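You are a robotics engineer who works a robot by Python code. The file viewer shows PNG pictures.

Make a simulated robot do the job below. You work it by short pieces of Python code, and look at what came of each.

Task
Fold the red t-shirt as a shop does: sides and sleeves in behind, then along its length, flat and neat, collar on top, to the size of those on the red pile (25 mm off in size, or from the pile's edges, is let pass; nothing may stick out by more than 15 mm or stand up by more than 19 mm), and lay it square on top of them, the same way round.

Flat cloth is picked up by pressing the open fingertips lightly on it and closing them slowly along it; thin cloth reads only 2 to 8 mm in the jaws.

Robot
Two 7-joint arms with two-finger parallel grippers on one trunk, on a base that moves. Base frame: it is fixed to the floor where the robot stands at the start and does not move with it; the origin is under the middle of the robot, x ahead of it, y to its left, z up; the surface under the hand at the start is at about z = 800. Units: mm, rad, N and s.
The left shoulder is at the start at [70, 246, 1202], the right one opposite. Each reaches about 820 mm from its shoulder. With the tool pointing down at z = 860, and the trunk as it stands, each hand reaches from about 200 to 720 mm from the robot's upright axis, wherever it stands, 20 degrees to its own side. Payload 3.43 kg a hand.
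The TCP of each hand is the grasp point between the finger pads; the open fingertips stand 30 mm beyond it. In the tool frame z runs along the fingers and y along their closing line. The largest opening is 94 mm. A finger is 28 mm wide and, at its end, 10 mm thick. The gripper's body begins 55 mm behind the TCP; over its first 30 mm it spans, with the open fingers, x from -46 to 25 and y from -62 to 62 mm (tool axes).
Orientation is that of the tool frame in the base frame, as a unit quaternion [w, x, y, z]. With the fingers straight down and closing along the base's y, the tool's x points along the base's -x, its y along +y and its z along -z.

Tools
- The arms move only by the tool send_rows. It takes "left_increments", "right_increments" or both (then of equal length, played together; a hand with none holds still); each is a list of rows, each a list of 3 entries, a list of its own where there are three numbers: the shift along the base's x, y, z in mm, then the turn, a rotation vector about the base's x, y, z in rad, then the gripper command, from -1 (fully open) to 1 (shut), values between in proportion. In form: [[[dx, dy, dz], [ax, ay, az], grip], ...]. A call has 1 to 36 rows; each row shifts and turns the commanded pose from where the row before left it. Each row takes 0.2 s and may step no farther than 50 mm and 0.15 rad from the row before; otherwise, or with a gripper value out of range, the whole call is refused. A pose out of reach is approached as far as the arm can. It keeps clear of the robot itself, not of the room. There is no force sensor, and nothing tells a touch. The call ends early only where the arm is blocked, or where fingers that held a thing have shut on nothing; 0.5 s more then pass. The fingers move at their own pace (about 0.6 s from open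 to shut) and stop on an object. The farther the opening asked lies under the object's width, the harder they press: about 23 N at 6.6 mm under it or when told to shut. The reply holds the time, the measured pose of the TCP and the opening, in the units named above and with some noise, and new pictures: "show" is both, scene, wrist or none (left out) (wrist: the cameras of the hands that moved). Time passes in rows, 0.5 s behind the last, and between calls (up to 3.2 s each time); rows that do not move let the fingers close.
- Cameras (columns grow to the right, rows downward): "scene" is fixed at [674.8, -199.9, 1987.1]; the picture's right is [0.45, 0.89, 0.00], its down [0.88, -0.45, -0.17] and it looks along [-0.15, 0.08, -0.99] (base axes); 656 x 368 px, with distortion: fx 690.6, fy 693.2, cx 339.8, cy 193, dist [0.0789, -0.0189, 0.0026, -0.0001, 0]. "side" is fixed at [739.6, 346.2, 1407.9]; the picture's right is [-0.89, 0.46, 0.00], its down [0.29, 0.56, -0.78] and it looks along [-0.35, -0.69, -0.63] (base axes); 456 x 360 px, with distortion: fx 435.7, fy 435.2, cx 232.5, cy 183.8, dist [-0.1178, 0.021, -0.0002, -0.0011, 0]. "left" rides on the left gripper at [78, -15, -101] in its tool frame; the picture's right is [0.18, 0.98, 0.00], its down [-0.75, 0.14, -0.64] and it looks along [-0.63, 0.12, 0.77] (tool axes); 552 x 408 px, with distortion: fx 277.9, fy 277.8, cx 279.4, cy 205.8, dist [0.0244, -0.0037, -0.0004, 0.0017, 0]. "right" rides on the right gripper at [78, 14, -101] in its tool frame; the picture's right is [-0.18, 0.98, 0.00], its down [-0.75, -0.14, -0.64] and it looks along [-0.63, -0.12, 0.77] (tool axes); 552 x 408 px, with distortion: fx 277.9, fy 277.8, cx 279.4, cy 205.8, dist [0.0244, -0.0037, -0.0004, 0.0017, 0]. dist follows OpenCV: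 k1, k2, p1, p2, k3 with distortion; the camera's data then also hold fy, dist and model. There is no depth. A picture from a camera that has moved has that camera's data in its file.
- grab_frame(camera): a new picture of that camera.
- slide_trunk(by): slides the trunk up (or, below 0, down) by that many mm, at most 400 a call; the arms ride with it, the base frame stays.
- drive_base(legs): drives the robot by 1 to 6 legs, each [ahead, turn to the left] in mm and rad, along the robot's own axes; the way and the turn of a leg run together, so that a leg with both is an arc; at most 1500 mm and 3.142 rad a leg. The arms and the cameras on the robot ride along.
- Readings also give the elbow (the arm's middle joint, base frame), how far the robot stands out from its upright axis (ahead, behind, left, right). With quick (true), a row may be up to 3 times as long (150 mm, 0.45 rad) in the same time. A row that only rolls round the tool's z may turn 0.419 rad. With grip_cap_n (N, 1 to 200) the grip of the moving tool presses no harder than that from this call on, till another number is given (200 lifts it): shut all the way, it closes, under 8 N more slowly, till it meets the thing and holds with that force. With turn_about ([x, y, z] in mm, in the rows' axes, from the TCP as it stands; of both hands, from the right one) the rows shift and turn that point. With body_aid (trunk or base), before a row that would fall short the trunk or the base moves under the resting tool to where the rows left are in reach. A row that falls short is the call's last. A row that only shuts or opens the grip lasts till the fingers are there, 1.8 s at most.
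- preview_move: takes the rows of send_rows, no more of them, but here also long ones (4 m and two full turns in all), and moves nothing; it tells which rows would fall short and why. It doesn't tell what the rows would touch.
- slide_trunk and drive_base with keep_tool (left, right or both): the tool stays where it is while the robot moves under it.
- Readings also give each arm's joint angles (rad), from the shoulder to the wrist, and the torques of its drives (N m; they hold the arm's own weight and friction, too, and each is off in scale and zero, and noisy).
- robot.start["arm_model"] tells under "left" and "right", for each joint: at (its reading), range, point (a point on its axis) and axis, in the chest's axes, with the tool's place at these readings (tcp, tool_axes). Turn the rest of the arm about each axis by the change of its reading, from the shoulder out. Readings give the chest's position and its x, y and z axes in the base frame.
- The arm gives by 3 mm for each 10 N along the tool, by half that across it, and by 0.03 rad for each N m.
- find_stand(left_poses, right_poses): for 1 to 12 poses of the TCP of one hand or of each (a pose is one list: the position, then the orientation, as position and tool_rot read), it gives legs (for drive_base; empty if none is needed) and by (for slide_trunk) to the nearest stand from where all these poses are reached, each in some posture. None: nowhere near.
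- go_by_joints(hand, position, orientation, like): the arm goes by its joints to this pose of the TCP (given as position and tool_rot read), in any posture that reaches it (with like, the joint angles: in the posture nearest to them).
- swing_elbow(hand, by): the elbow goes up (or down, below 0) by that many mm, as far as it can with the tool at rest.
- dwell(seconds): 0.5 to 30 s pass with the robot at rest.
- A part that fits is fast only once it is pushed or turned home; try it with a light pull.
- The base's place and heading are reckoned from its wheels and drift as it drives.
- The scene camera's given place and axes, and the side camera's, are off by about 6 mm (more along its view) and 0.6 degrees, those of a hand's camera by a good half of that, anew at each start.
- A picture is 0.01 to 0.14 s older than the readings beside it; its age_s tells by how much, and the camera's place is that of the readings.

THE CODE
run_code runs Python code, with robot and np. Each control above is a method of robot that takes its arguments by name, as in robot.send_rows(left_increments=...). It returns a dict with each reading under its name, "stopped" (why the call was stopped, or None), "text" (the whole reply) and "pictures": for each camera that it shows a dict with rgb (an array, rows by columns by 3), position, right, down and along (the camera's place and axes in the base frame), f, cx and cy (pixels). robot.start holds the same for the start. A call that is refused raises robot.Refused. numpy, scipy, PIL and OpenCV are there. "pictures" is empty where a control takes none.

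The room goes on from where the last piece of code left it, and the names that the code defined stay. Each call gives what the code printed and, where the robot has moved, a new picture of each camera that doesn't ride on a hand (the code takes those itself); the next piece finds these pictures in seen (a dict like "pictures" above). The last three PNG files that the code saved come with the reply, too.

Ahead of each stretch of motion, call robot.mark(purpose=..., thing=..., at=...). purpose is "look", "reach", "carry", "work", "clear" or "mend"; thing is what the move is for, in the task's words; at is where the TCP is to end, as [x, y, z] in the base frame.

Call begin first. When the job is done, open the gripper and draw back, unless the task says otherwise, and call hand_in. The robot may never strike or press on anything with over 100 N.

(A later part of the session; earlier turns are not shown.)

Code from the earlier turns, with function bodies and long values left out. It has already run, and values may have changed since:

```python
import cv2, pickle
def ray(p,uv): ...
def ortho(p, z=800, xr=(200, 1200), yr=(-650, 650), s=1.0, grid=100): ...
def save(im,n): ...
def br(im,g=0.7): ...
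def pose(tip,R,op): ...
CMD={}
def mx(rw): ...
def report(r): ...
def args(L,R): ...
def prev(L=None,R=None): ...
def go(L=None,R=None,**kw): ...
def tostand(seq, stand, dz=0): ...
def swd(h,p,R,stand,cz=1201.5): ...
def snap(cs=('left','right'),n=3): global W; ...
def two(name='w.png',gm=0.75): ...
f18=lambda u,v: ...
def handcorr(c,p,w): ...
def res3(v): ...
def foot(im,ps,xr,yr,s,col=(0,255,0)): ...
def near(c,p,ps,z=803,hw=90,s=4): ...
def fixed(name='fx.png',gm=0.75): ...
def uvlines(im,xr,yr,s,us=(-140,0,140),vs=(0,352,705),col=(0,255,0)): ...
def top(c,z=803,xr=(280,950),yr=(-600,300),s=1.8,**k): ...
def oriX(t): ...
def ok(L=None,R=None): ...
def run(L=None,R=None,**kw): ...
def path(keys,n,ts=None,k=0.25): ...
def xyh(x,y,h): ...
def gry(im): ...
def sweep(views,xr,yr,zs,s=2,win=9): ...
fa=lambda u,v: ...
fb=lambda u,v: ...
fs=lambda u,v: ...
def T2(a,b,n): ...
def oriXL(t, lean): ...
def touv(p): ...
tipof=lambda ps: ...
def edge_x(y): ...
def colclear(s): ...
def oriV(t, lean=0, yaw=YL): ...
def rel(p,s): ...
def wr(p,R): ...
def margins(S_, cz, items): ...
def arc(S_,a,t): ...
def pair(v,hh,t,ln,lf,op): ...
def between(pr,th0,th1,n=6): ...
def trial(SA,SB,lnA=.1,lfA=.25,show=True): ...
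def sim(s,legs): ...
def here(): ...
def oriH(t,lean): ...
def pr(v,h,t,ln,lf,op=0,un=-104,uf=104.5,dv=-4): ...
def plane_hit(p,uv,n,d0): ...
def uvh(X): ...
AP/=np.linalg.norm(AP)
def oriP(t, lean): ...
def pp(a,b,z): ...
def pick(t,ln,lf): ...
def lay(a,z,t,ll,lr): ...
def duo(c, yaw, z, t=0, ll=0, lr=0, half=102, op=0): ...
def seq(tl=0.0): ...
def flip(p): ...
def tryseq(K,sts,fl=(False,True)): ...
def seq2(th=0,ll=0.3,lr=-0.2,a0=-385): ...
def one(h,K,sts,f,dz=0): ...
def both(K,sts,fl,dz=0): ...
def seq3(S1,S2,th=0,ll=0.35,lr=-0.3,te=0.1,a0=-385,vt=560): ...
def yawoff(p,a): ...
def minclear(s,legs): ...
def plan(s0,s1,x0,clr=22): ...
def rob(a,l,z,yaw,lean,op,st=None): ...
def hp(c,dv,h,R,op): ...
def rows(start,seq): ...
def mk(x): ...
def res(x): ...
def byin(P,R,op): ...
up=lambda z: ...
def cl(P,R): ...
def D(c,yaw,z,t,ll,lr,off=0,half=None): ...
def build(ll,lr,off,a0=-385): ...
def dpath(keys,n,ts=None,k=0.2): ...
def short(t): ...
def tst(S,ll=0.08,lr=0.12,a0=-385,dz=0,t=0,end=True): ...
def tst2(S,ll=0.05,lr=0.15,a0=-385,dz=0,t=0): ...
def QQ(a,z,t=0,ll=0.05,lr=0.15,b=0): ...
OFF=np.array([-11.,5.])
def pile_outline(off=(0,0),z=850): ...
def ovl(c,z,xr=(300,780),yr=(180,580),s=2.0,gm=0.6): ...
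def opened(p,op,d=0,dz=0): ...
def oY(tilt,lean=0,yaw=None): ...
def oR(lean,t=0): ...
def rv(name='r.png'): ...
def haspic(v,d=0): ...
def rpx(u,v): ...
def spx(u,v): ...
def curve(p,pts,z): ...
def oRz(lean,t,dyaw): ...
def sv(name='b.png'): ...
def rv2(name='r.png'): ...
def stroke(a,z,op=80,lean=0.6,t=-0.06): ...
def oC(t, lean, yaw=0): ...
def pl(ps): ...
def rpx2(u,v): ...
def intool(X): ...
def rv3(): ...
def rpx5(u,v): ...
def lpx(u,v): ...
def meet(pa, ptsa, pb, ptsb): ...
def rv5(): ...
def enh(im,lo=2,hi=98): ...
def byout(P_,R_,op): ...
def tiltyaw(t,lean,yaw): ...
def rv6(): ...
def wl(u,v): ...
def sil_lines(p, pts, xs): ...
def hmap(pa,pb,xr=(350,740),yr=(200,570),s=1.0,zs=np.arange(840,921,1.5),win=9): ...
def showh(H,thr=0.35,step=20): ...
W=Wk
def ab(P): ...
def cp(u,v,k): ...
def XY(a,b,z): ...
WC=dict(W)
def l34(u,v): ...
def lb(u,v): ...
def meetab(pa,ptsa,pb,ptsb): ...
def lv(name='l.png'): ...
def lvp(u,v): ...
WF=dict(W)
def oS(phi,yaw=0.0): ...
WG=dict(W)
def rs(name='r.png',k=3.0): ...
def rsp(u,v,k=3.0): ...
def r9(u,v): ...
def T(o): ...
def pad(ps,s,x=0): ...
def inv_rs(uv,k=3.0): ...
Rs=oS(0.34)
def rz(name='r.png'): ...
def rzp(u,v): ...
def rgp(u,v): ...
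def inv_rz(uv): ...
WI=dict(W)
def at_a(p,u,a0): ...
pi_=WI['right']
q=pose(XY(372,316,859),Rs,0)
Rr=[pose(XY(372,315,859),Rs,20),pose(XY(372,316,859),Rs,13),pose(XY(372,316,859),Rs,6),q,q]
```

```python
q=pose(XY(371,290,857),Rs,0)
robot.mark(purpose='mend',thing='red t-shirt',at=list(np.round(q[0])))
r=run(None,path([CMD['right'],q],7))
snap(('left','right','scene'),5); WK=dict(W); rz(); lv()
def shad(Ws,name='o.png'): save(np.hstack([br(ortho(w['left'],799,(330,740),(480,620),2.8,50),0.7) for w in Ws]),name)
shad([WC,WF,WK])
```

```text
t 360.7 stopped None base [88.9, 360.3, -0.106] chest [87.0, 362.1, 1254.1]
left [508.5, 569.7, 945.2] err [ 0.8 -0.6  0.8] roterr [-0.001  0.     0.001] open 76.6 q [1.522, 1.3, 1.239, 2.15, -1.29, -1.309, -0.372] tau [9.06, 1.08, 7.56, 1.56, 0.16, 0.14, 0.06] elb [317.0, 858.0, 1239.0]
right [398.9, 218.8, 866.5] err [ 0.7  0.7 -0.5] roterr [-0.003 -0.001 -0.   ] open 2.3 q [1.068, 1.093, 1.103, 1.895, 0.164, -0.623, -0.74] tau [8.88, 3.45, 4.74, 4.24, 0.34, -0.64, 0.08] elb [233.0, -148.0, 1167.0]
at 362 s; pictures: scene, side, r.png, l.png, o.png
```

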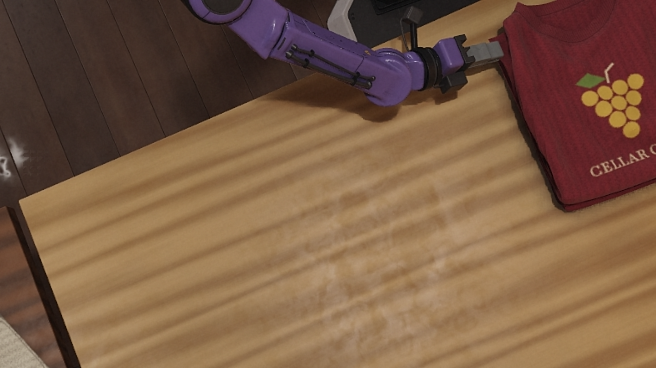

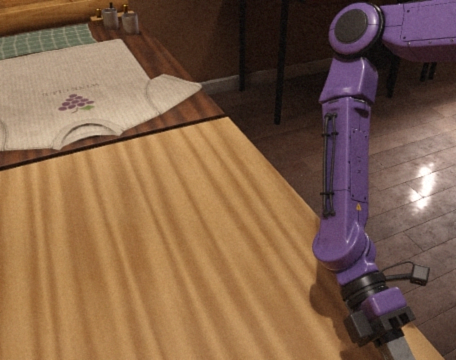

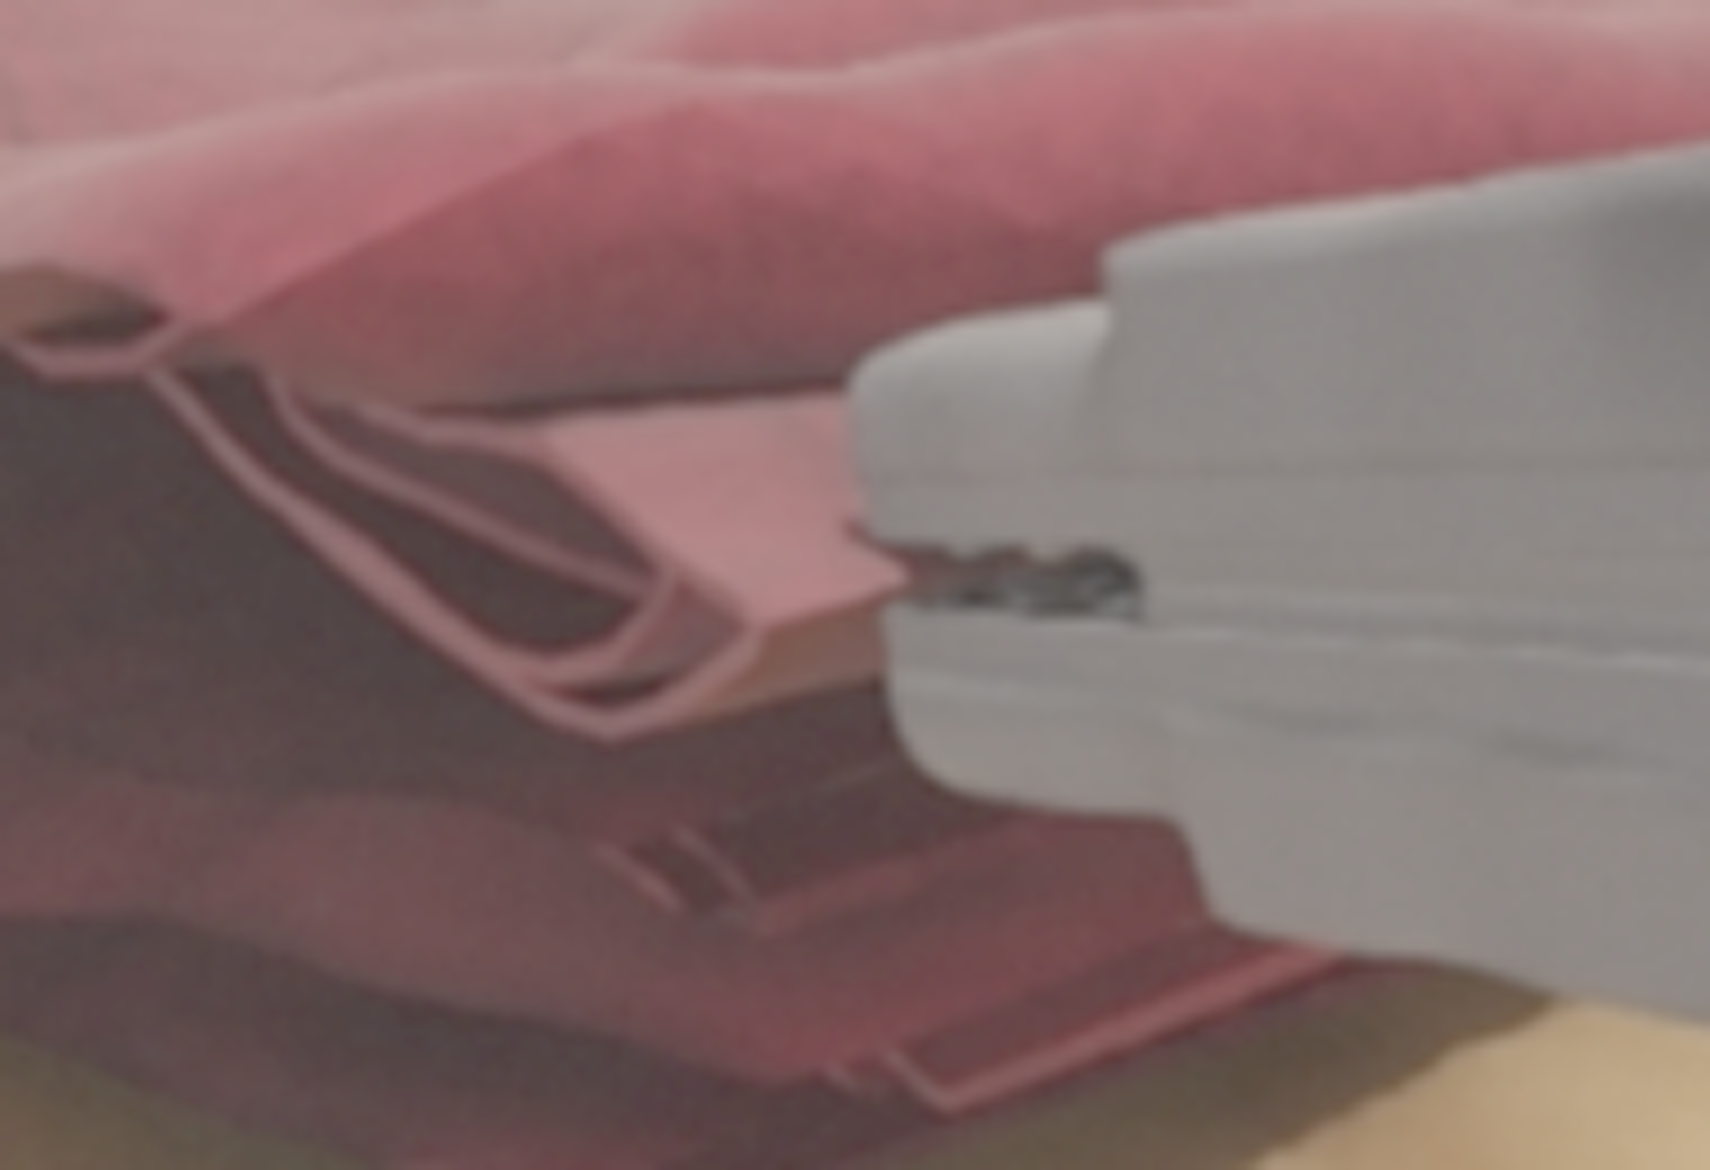

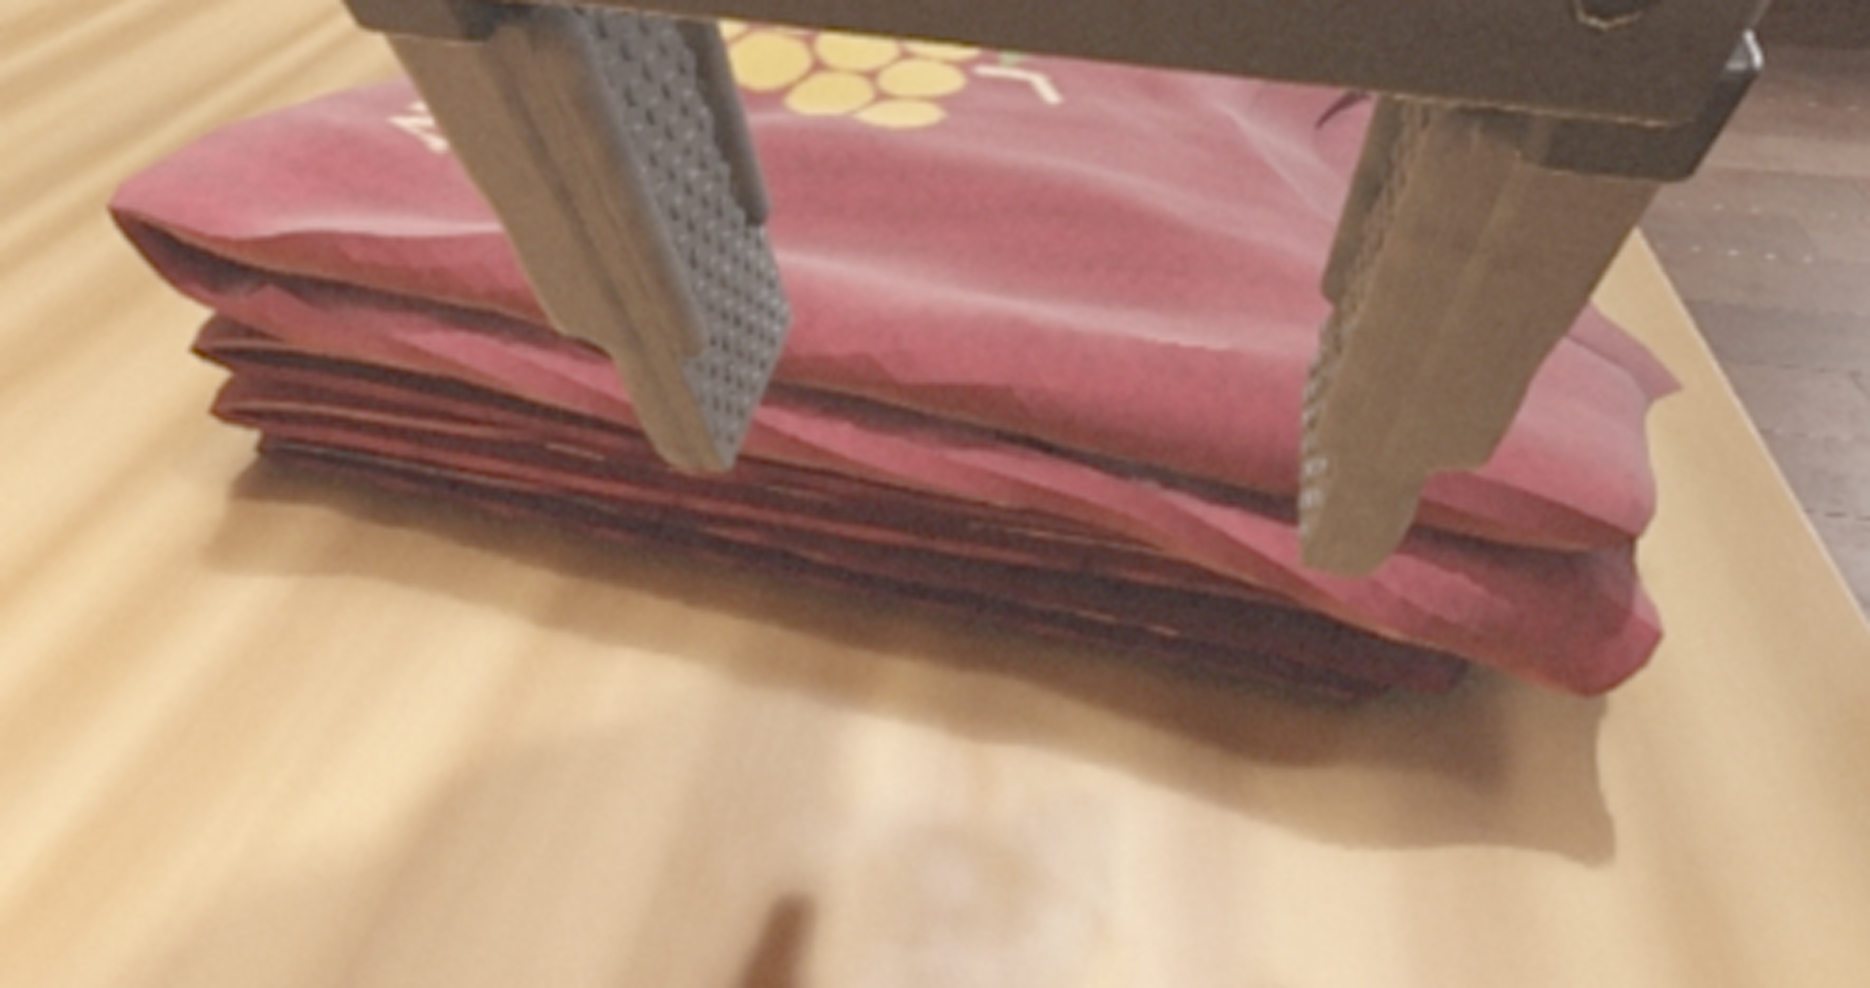

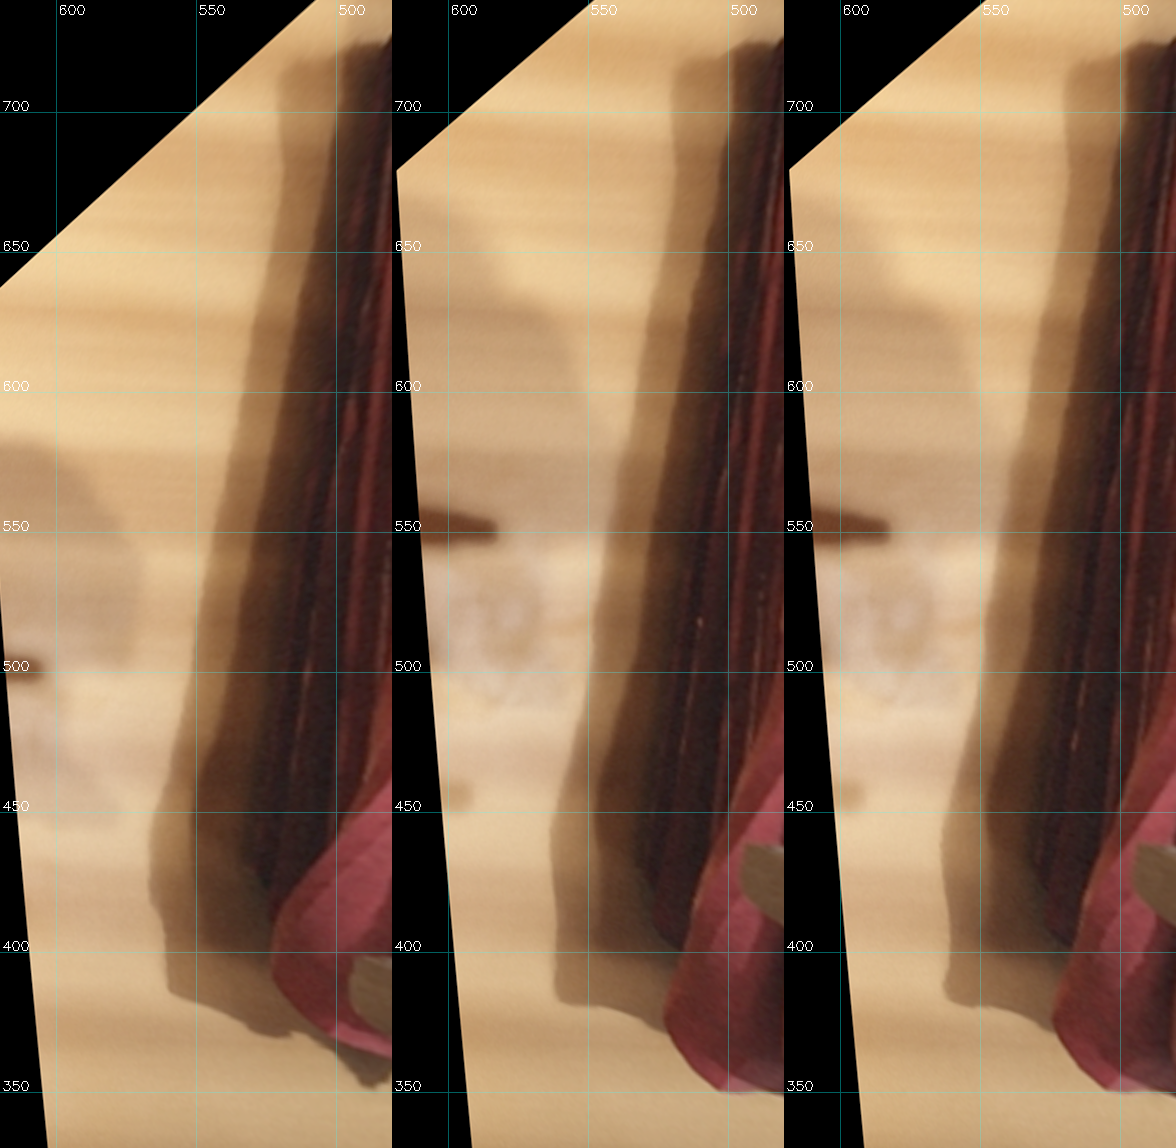

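```python
pk=WK['right']
print('bottom',at_a(pk,(610,735),347.5),'apex',at_a(pk,(758,625),347.3),'top',at_a(pk,(540,440),347),'upper corner',at_a(pk,(195,330),332),'pile tip',at_a(pk,(755,925),357.3))
q=pose(XY(371,279,855),Rs,0)
robot.mark(purpose='mend',thing='red t-shirt',at=list(np.round(q[0])))
r=run(None,path([CMD['right'],q],4))
snap(('left','right','scene'),5); WL=dict(W); rz(); lv(); shad([WC,WF,WL])
```

```text
bottom ([347.5, 300.1], 843.1) apex ([347.3, 280.1], 858.1) top ([347.0, 306.7], 859.2) upper corner ([332.0, 315.4], 865.4) pile tip ([357.3, 303.0], 825.6)
t 363.3 stopped None base [88.9, 360.3, -0.106] chest [87.0, 362.1, 1253.5]
left [508.5, 569.6, 945.2] err [ 0.8 -0.7  0.8] roterr [-0.001  0.     0.001] open 76.6 q [1.522, 1.3, 1.239, 2.15, -1.288, -1.311, -0.372] tau [9.52, 1.45, 7.84, 1.73, 0.2, 0.07, 0.09] elb [316.0, 858.0, 1239.0]
right [397.9, 208.1, 865.1] err [1.  0.9 0.1] roterr [-0.003 -0.001 -0.003] open 2.3 q [1.051, 1.117, 1.122, 1.887, 0.141, -0.656, -0.714] tau [7.92, 3.63, 5.29, 4.25, 0.31, -0.61, 0.13] elb [226.0, -151.0, 1168.0]
at 364 s; pictures: scene, side, r.png, l.png, o.png
```

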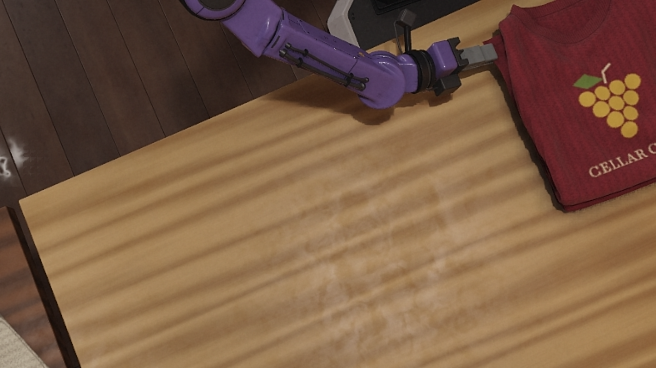

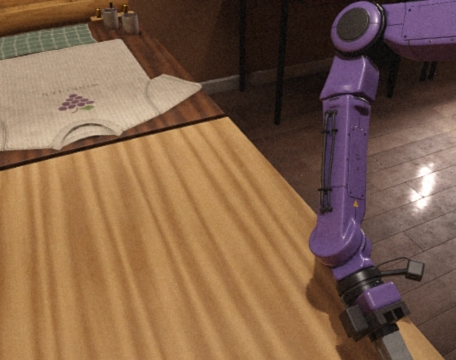

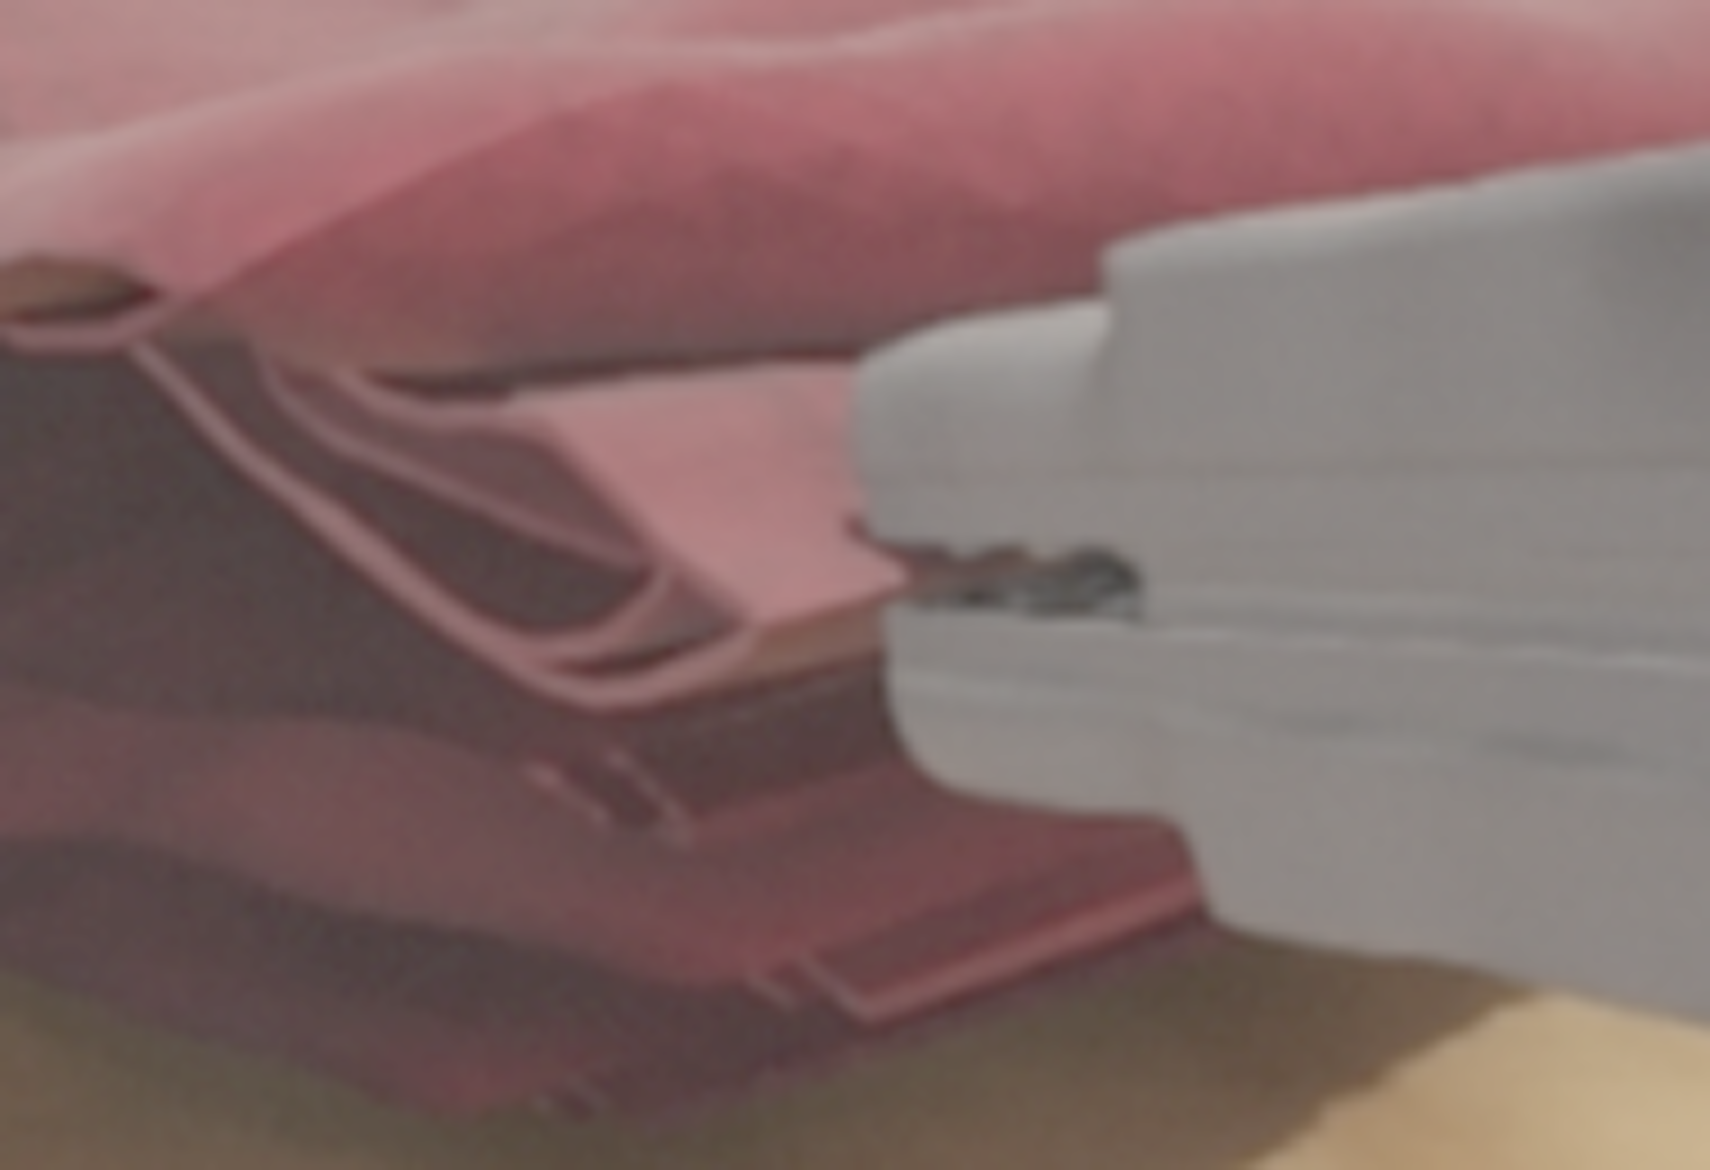

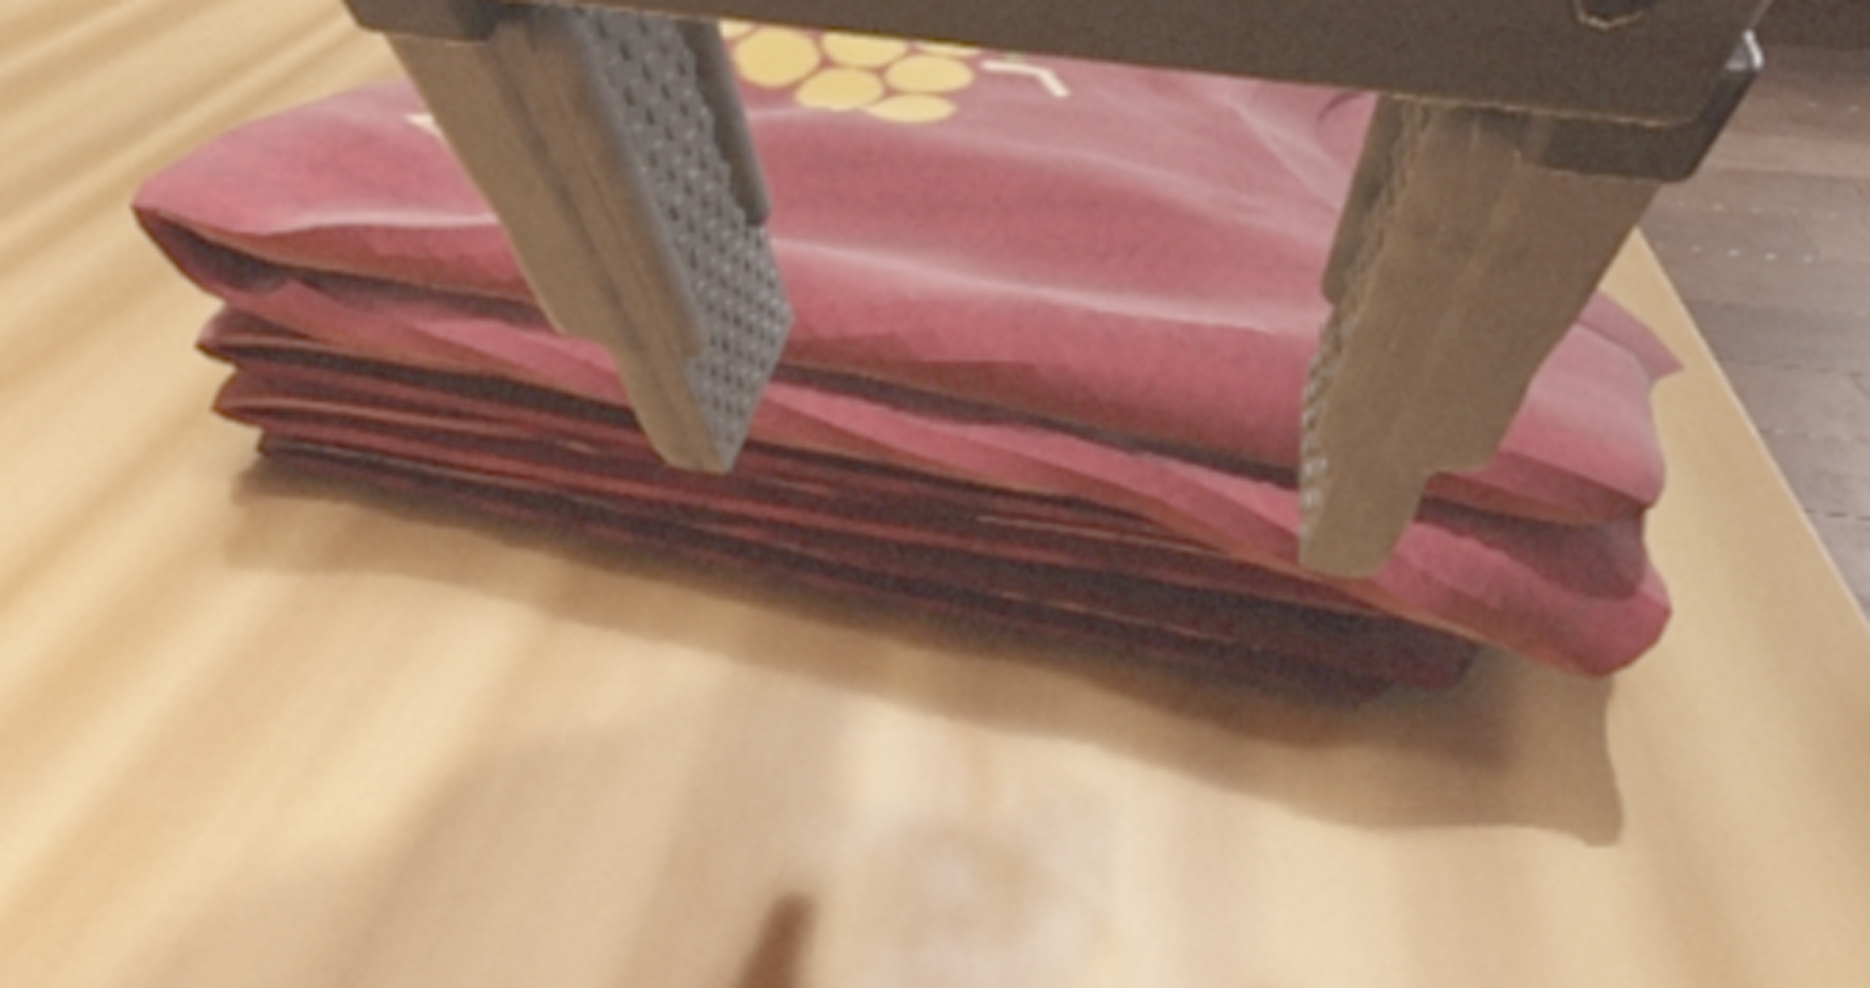

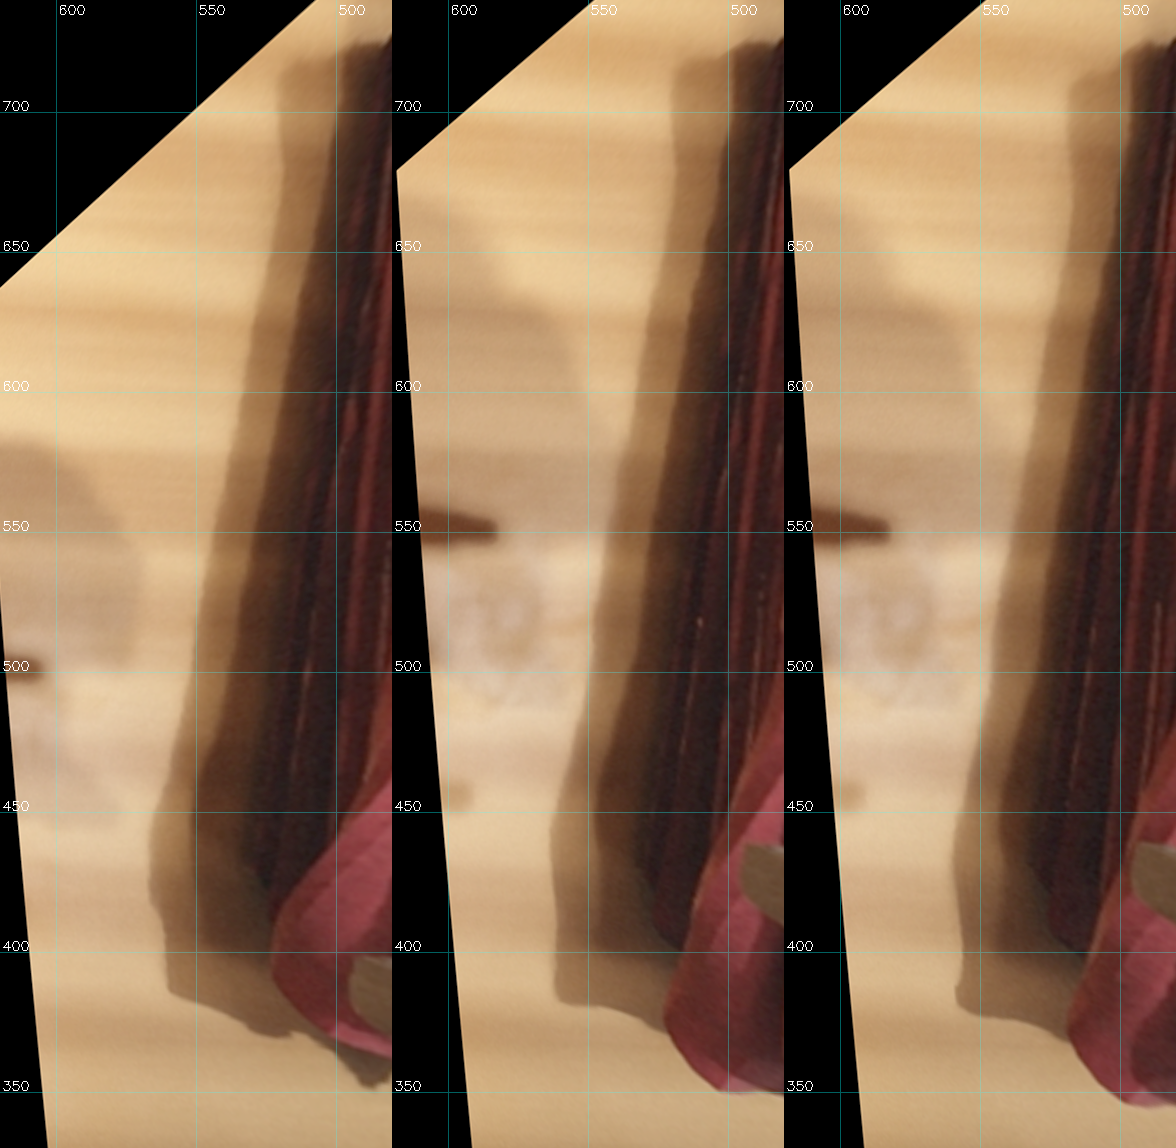

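```python
q=pose(XY(371,309,856),Rs,0)
robot.mark(purpose='mend',thing='red t-shirt',at=list(np.round(q[0])))
r=run(None,path([CMD['right'],q],7)+[pose(XY(371,309,857),Rs,14)])
snap(('right',),3); WM=dict(W); rz('r0.png')
q2=pose(XY(373,268,864),Rs,16)
robot.mark(purpose='clear',thing='red t-shirt',at=list(np.round(q2[0])))
r=run(None,path([CMD['right'],pose(XY(371,296,857),Rs,16),q2],6))
snap(('left','right','scene'),6); WN=dict(W); rs(); lv()
```

```text
t 366.7 stopped None base [88.9, 360.3, -0.106] chest [87.0, 362.0, 1253.5]
left [508.5, 569.5, 945.3] err [ 0.8 -0.8  0.9] roterr [-0.001  0.     0.001] open 76.6 q [1.522, 1.3, 1.239, 2.15, -1.288, -1.311, -0.372] tau [9.12, 1.06, 7.58, 1.53, 0.15, 0.12, 0.04] elb [316.0, 858.0, 1239.0]
right [400.7, 237.8, 867.3] err [0.4 0.8 0.3] roterr [-0.003 -0.001 -0.   ] open 14.2 q [1.042, 1.056, 1.136, 1.906, 0.14, -0.565, -0.738] tau [9.19, 2.89, 5.07, 4.55, 0.34, -0.51, 0.07] elb [239.0, -143.0, 1159.0]
t 368.5 stopped None base [88.9, 360.3, -0.106] chest [87.0, 362.0, 1253.5]
left [508.5, 569.6, 945.3] err [ 0.8 -0.7  0.9] roterr [-0.001  0.     0.001] open 76.6 q [1.522, 1.3, 1.239, 2.15, -1.288, -1.311, -0.372] tau [9.07, 1.1, 7.61, 1.48, 0.14, 0.14, 0.06] elb [316.0, 858.0, 1239.0]
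right [398.2, 197.1, 874.3] err [0.5 1.  0.3] roterr [-0.003 -0.001 -0.003] open 14.2 q [1.094, 1.157, 1.096, 1.908, 0.131, -0.682, -0.682] tau [8.56, 3.56, 5.0, 3.66, 0.41, -0.56, 0.14] elb [219.0, -156.0, 1177.0]
at 368 s; pictures: scene, side, r0.png, r.png, l.png
```

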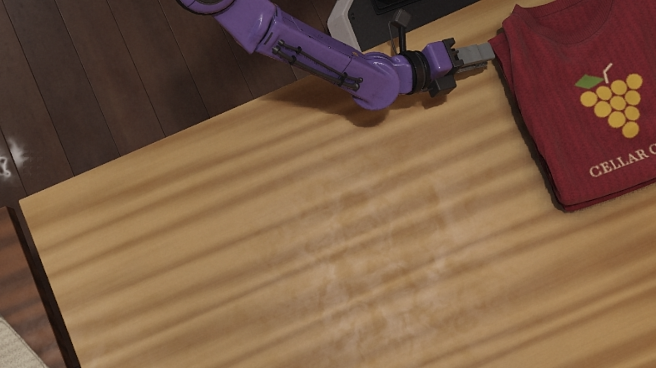

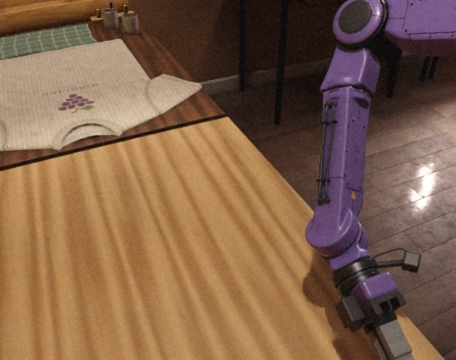

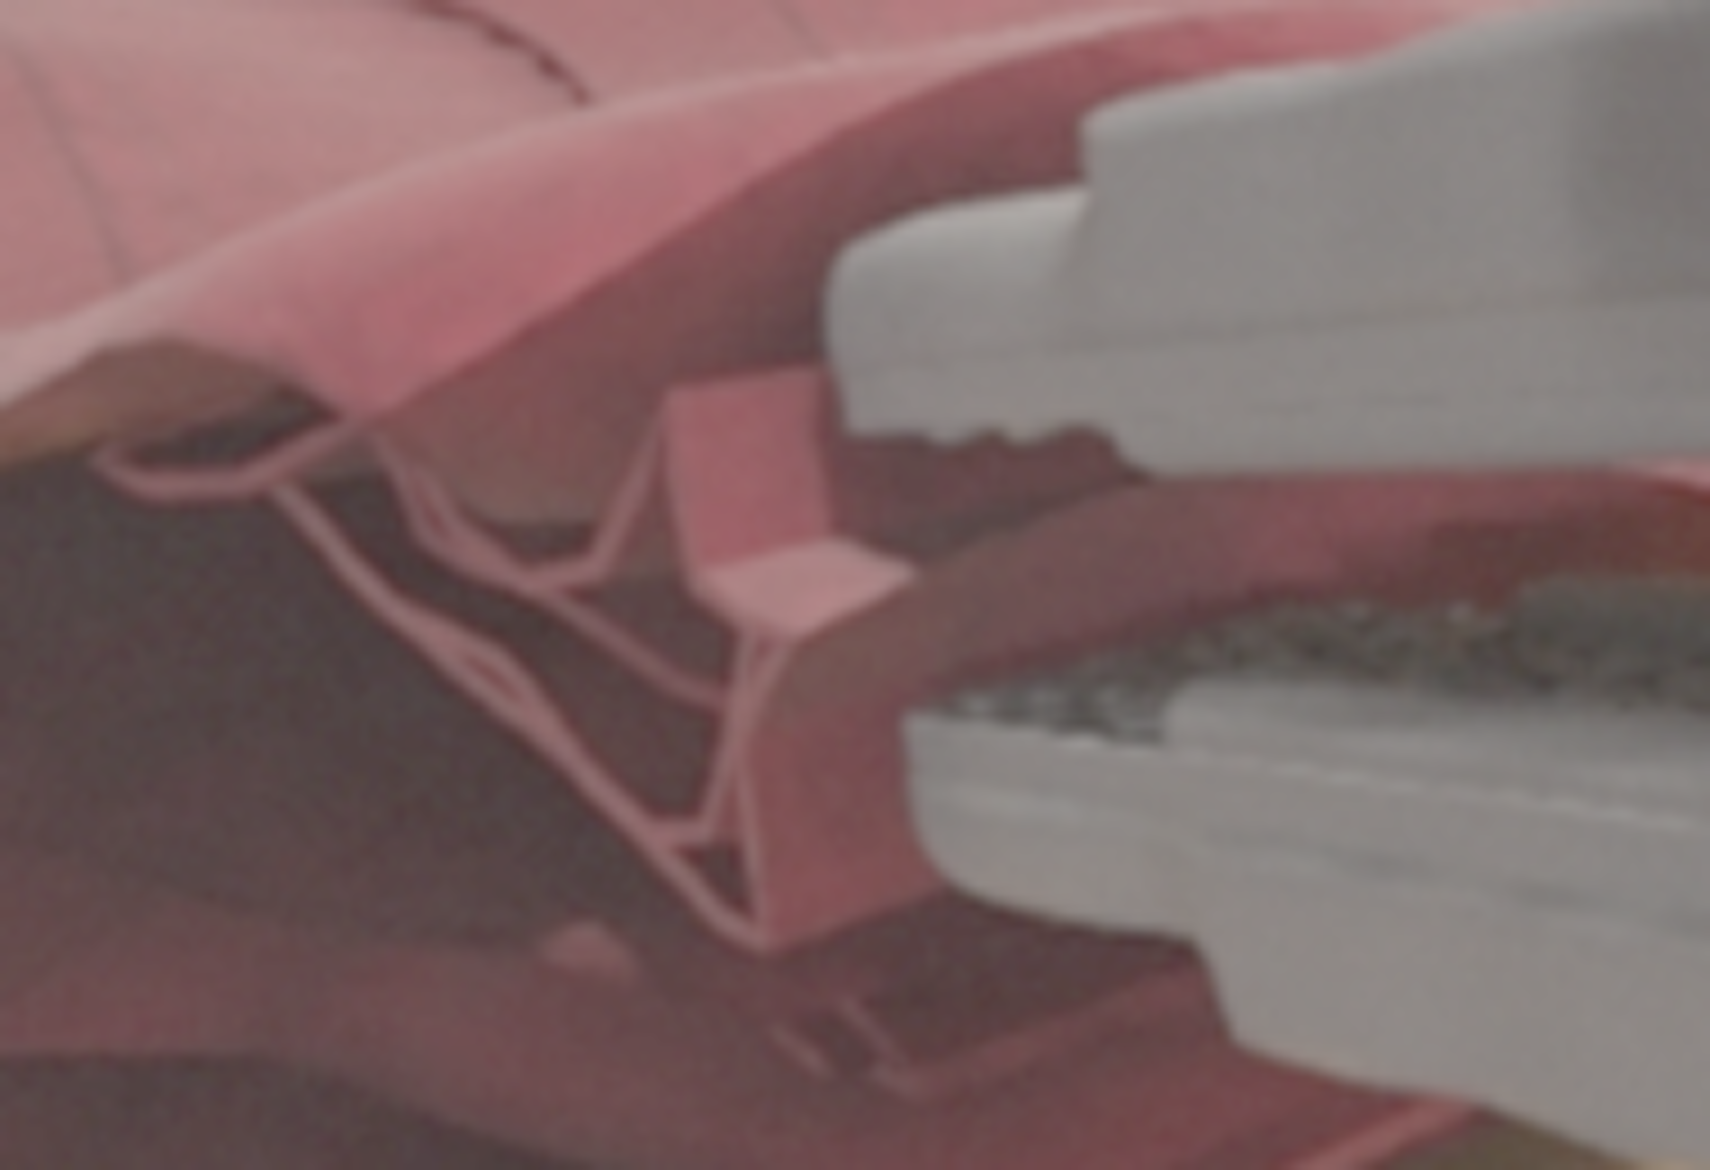

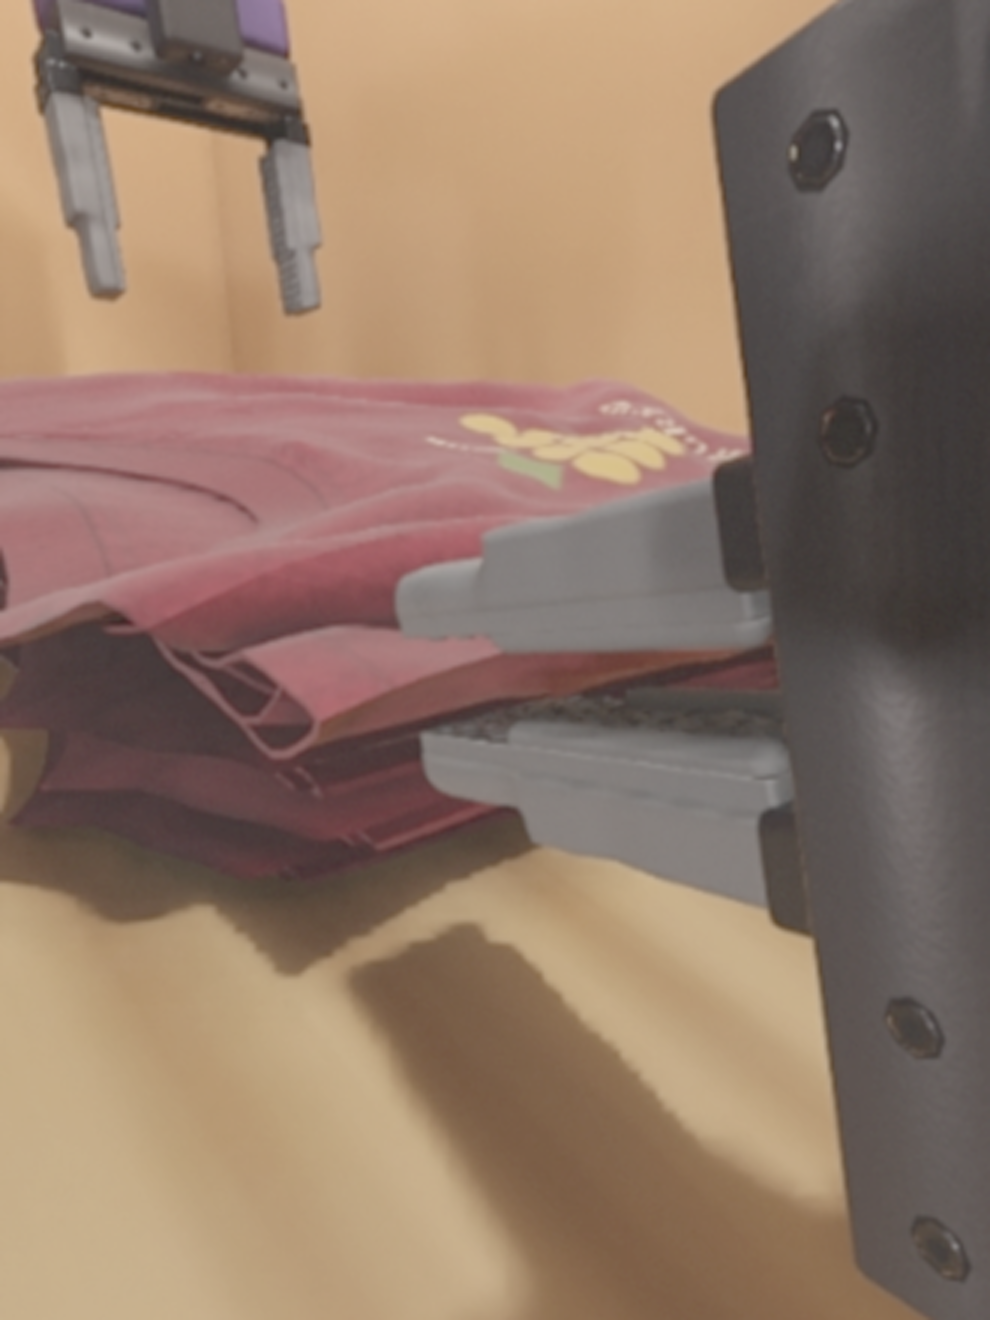

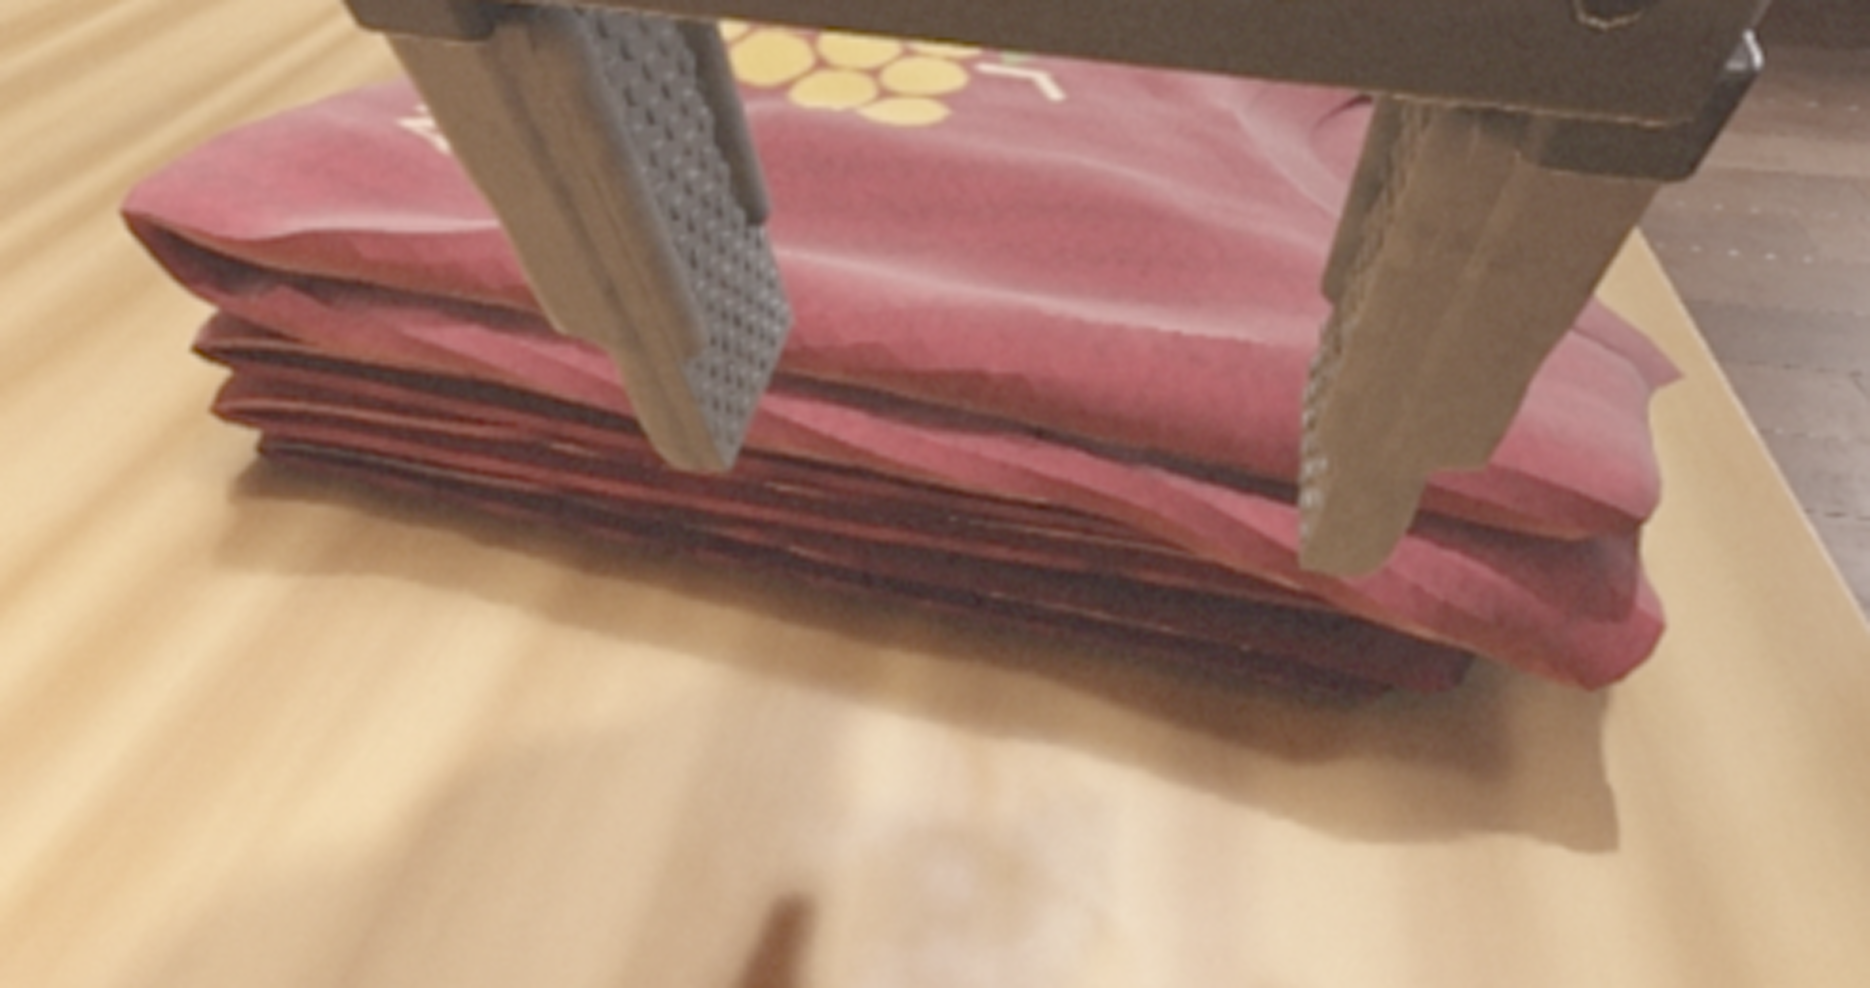

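```python
pn=WN['right']
def at_a2(p,uv,a0):
    d=ray(p,np.array([uv]))[0]; t=(a0-p['position'][:2]@AP)/(d[:2]@AP); P=p['position']+t*d; return ab(P).tolist(),round(float(P[2]),1)
scn=dict(WN['scene']); scn['position']=np.array(scn['position'])+np.r_[OFF,0]
for nm,u in [('apex',(322,724)),('bottom',(277,760)),('top',(240,660)),('inner apex',(280,692))]: print(nm,at_a2(pn,rsp(*u),347.3))
W=WN
save(np.hstack([ovl('scene',855,xr=(330,760),yr=(180,400),s=2.8)]+[br(ortho(w['scene'],855,(330,760),(180,400),2.8,50),0.6) for w in [WG]]),'o.png')
shad([WC,WF,WN],'s.png')
save(cv2.resize(br(np.rot90(pn['rgb'][10:200,205:335],1).copy(),0.45),None,fx=9,fy=9,interpolation=cv2.INTER_CUBIC),'r.png')
```

```text
apex ([347.3, 273.8], 856.4)
bottom ([347.3, 296.5], 839.2)
top ([347.3, 313.3], 853.9)
inner apex ([347.3, 292.2], 855.1)
at 368 s; pictures: o.png, s.png, r.png
```

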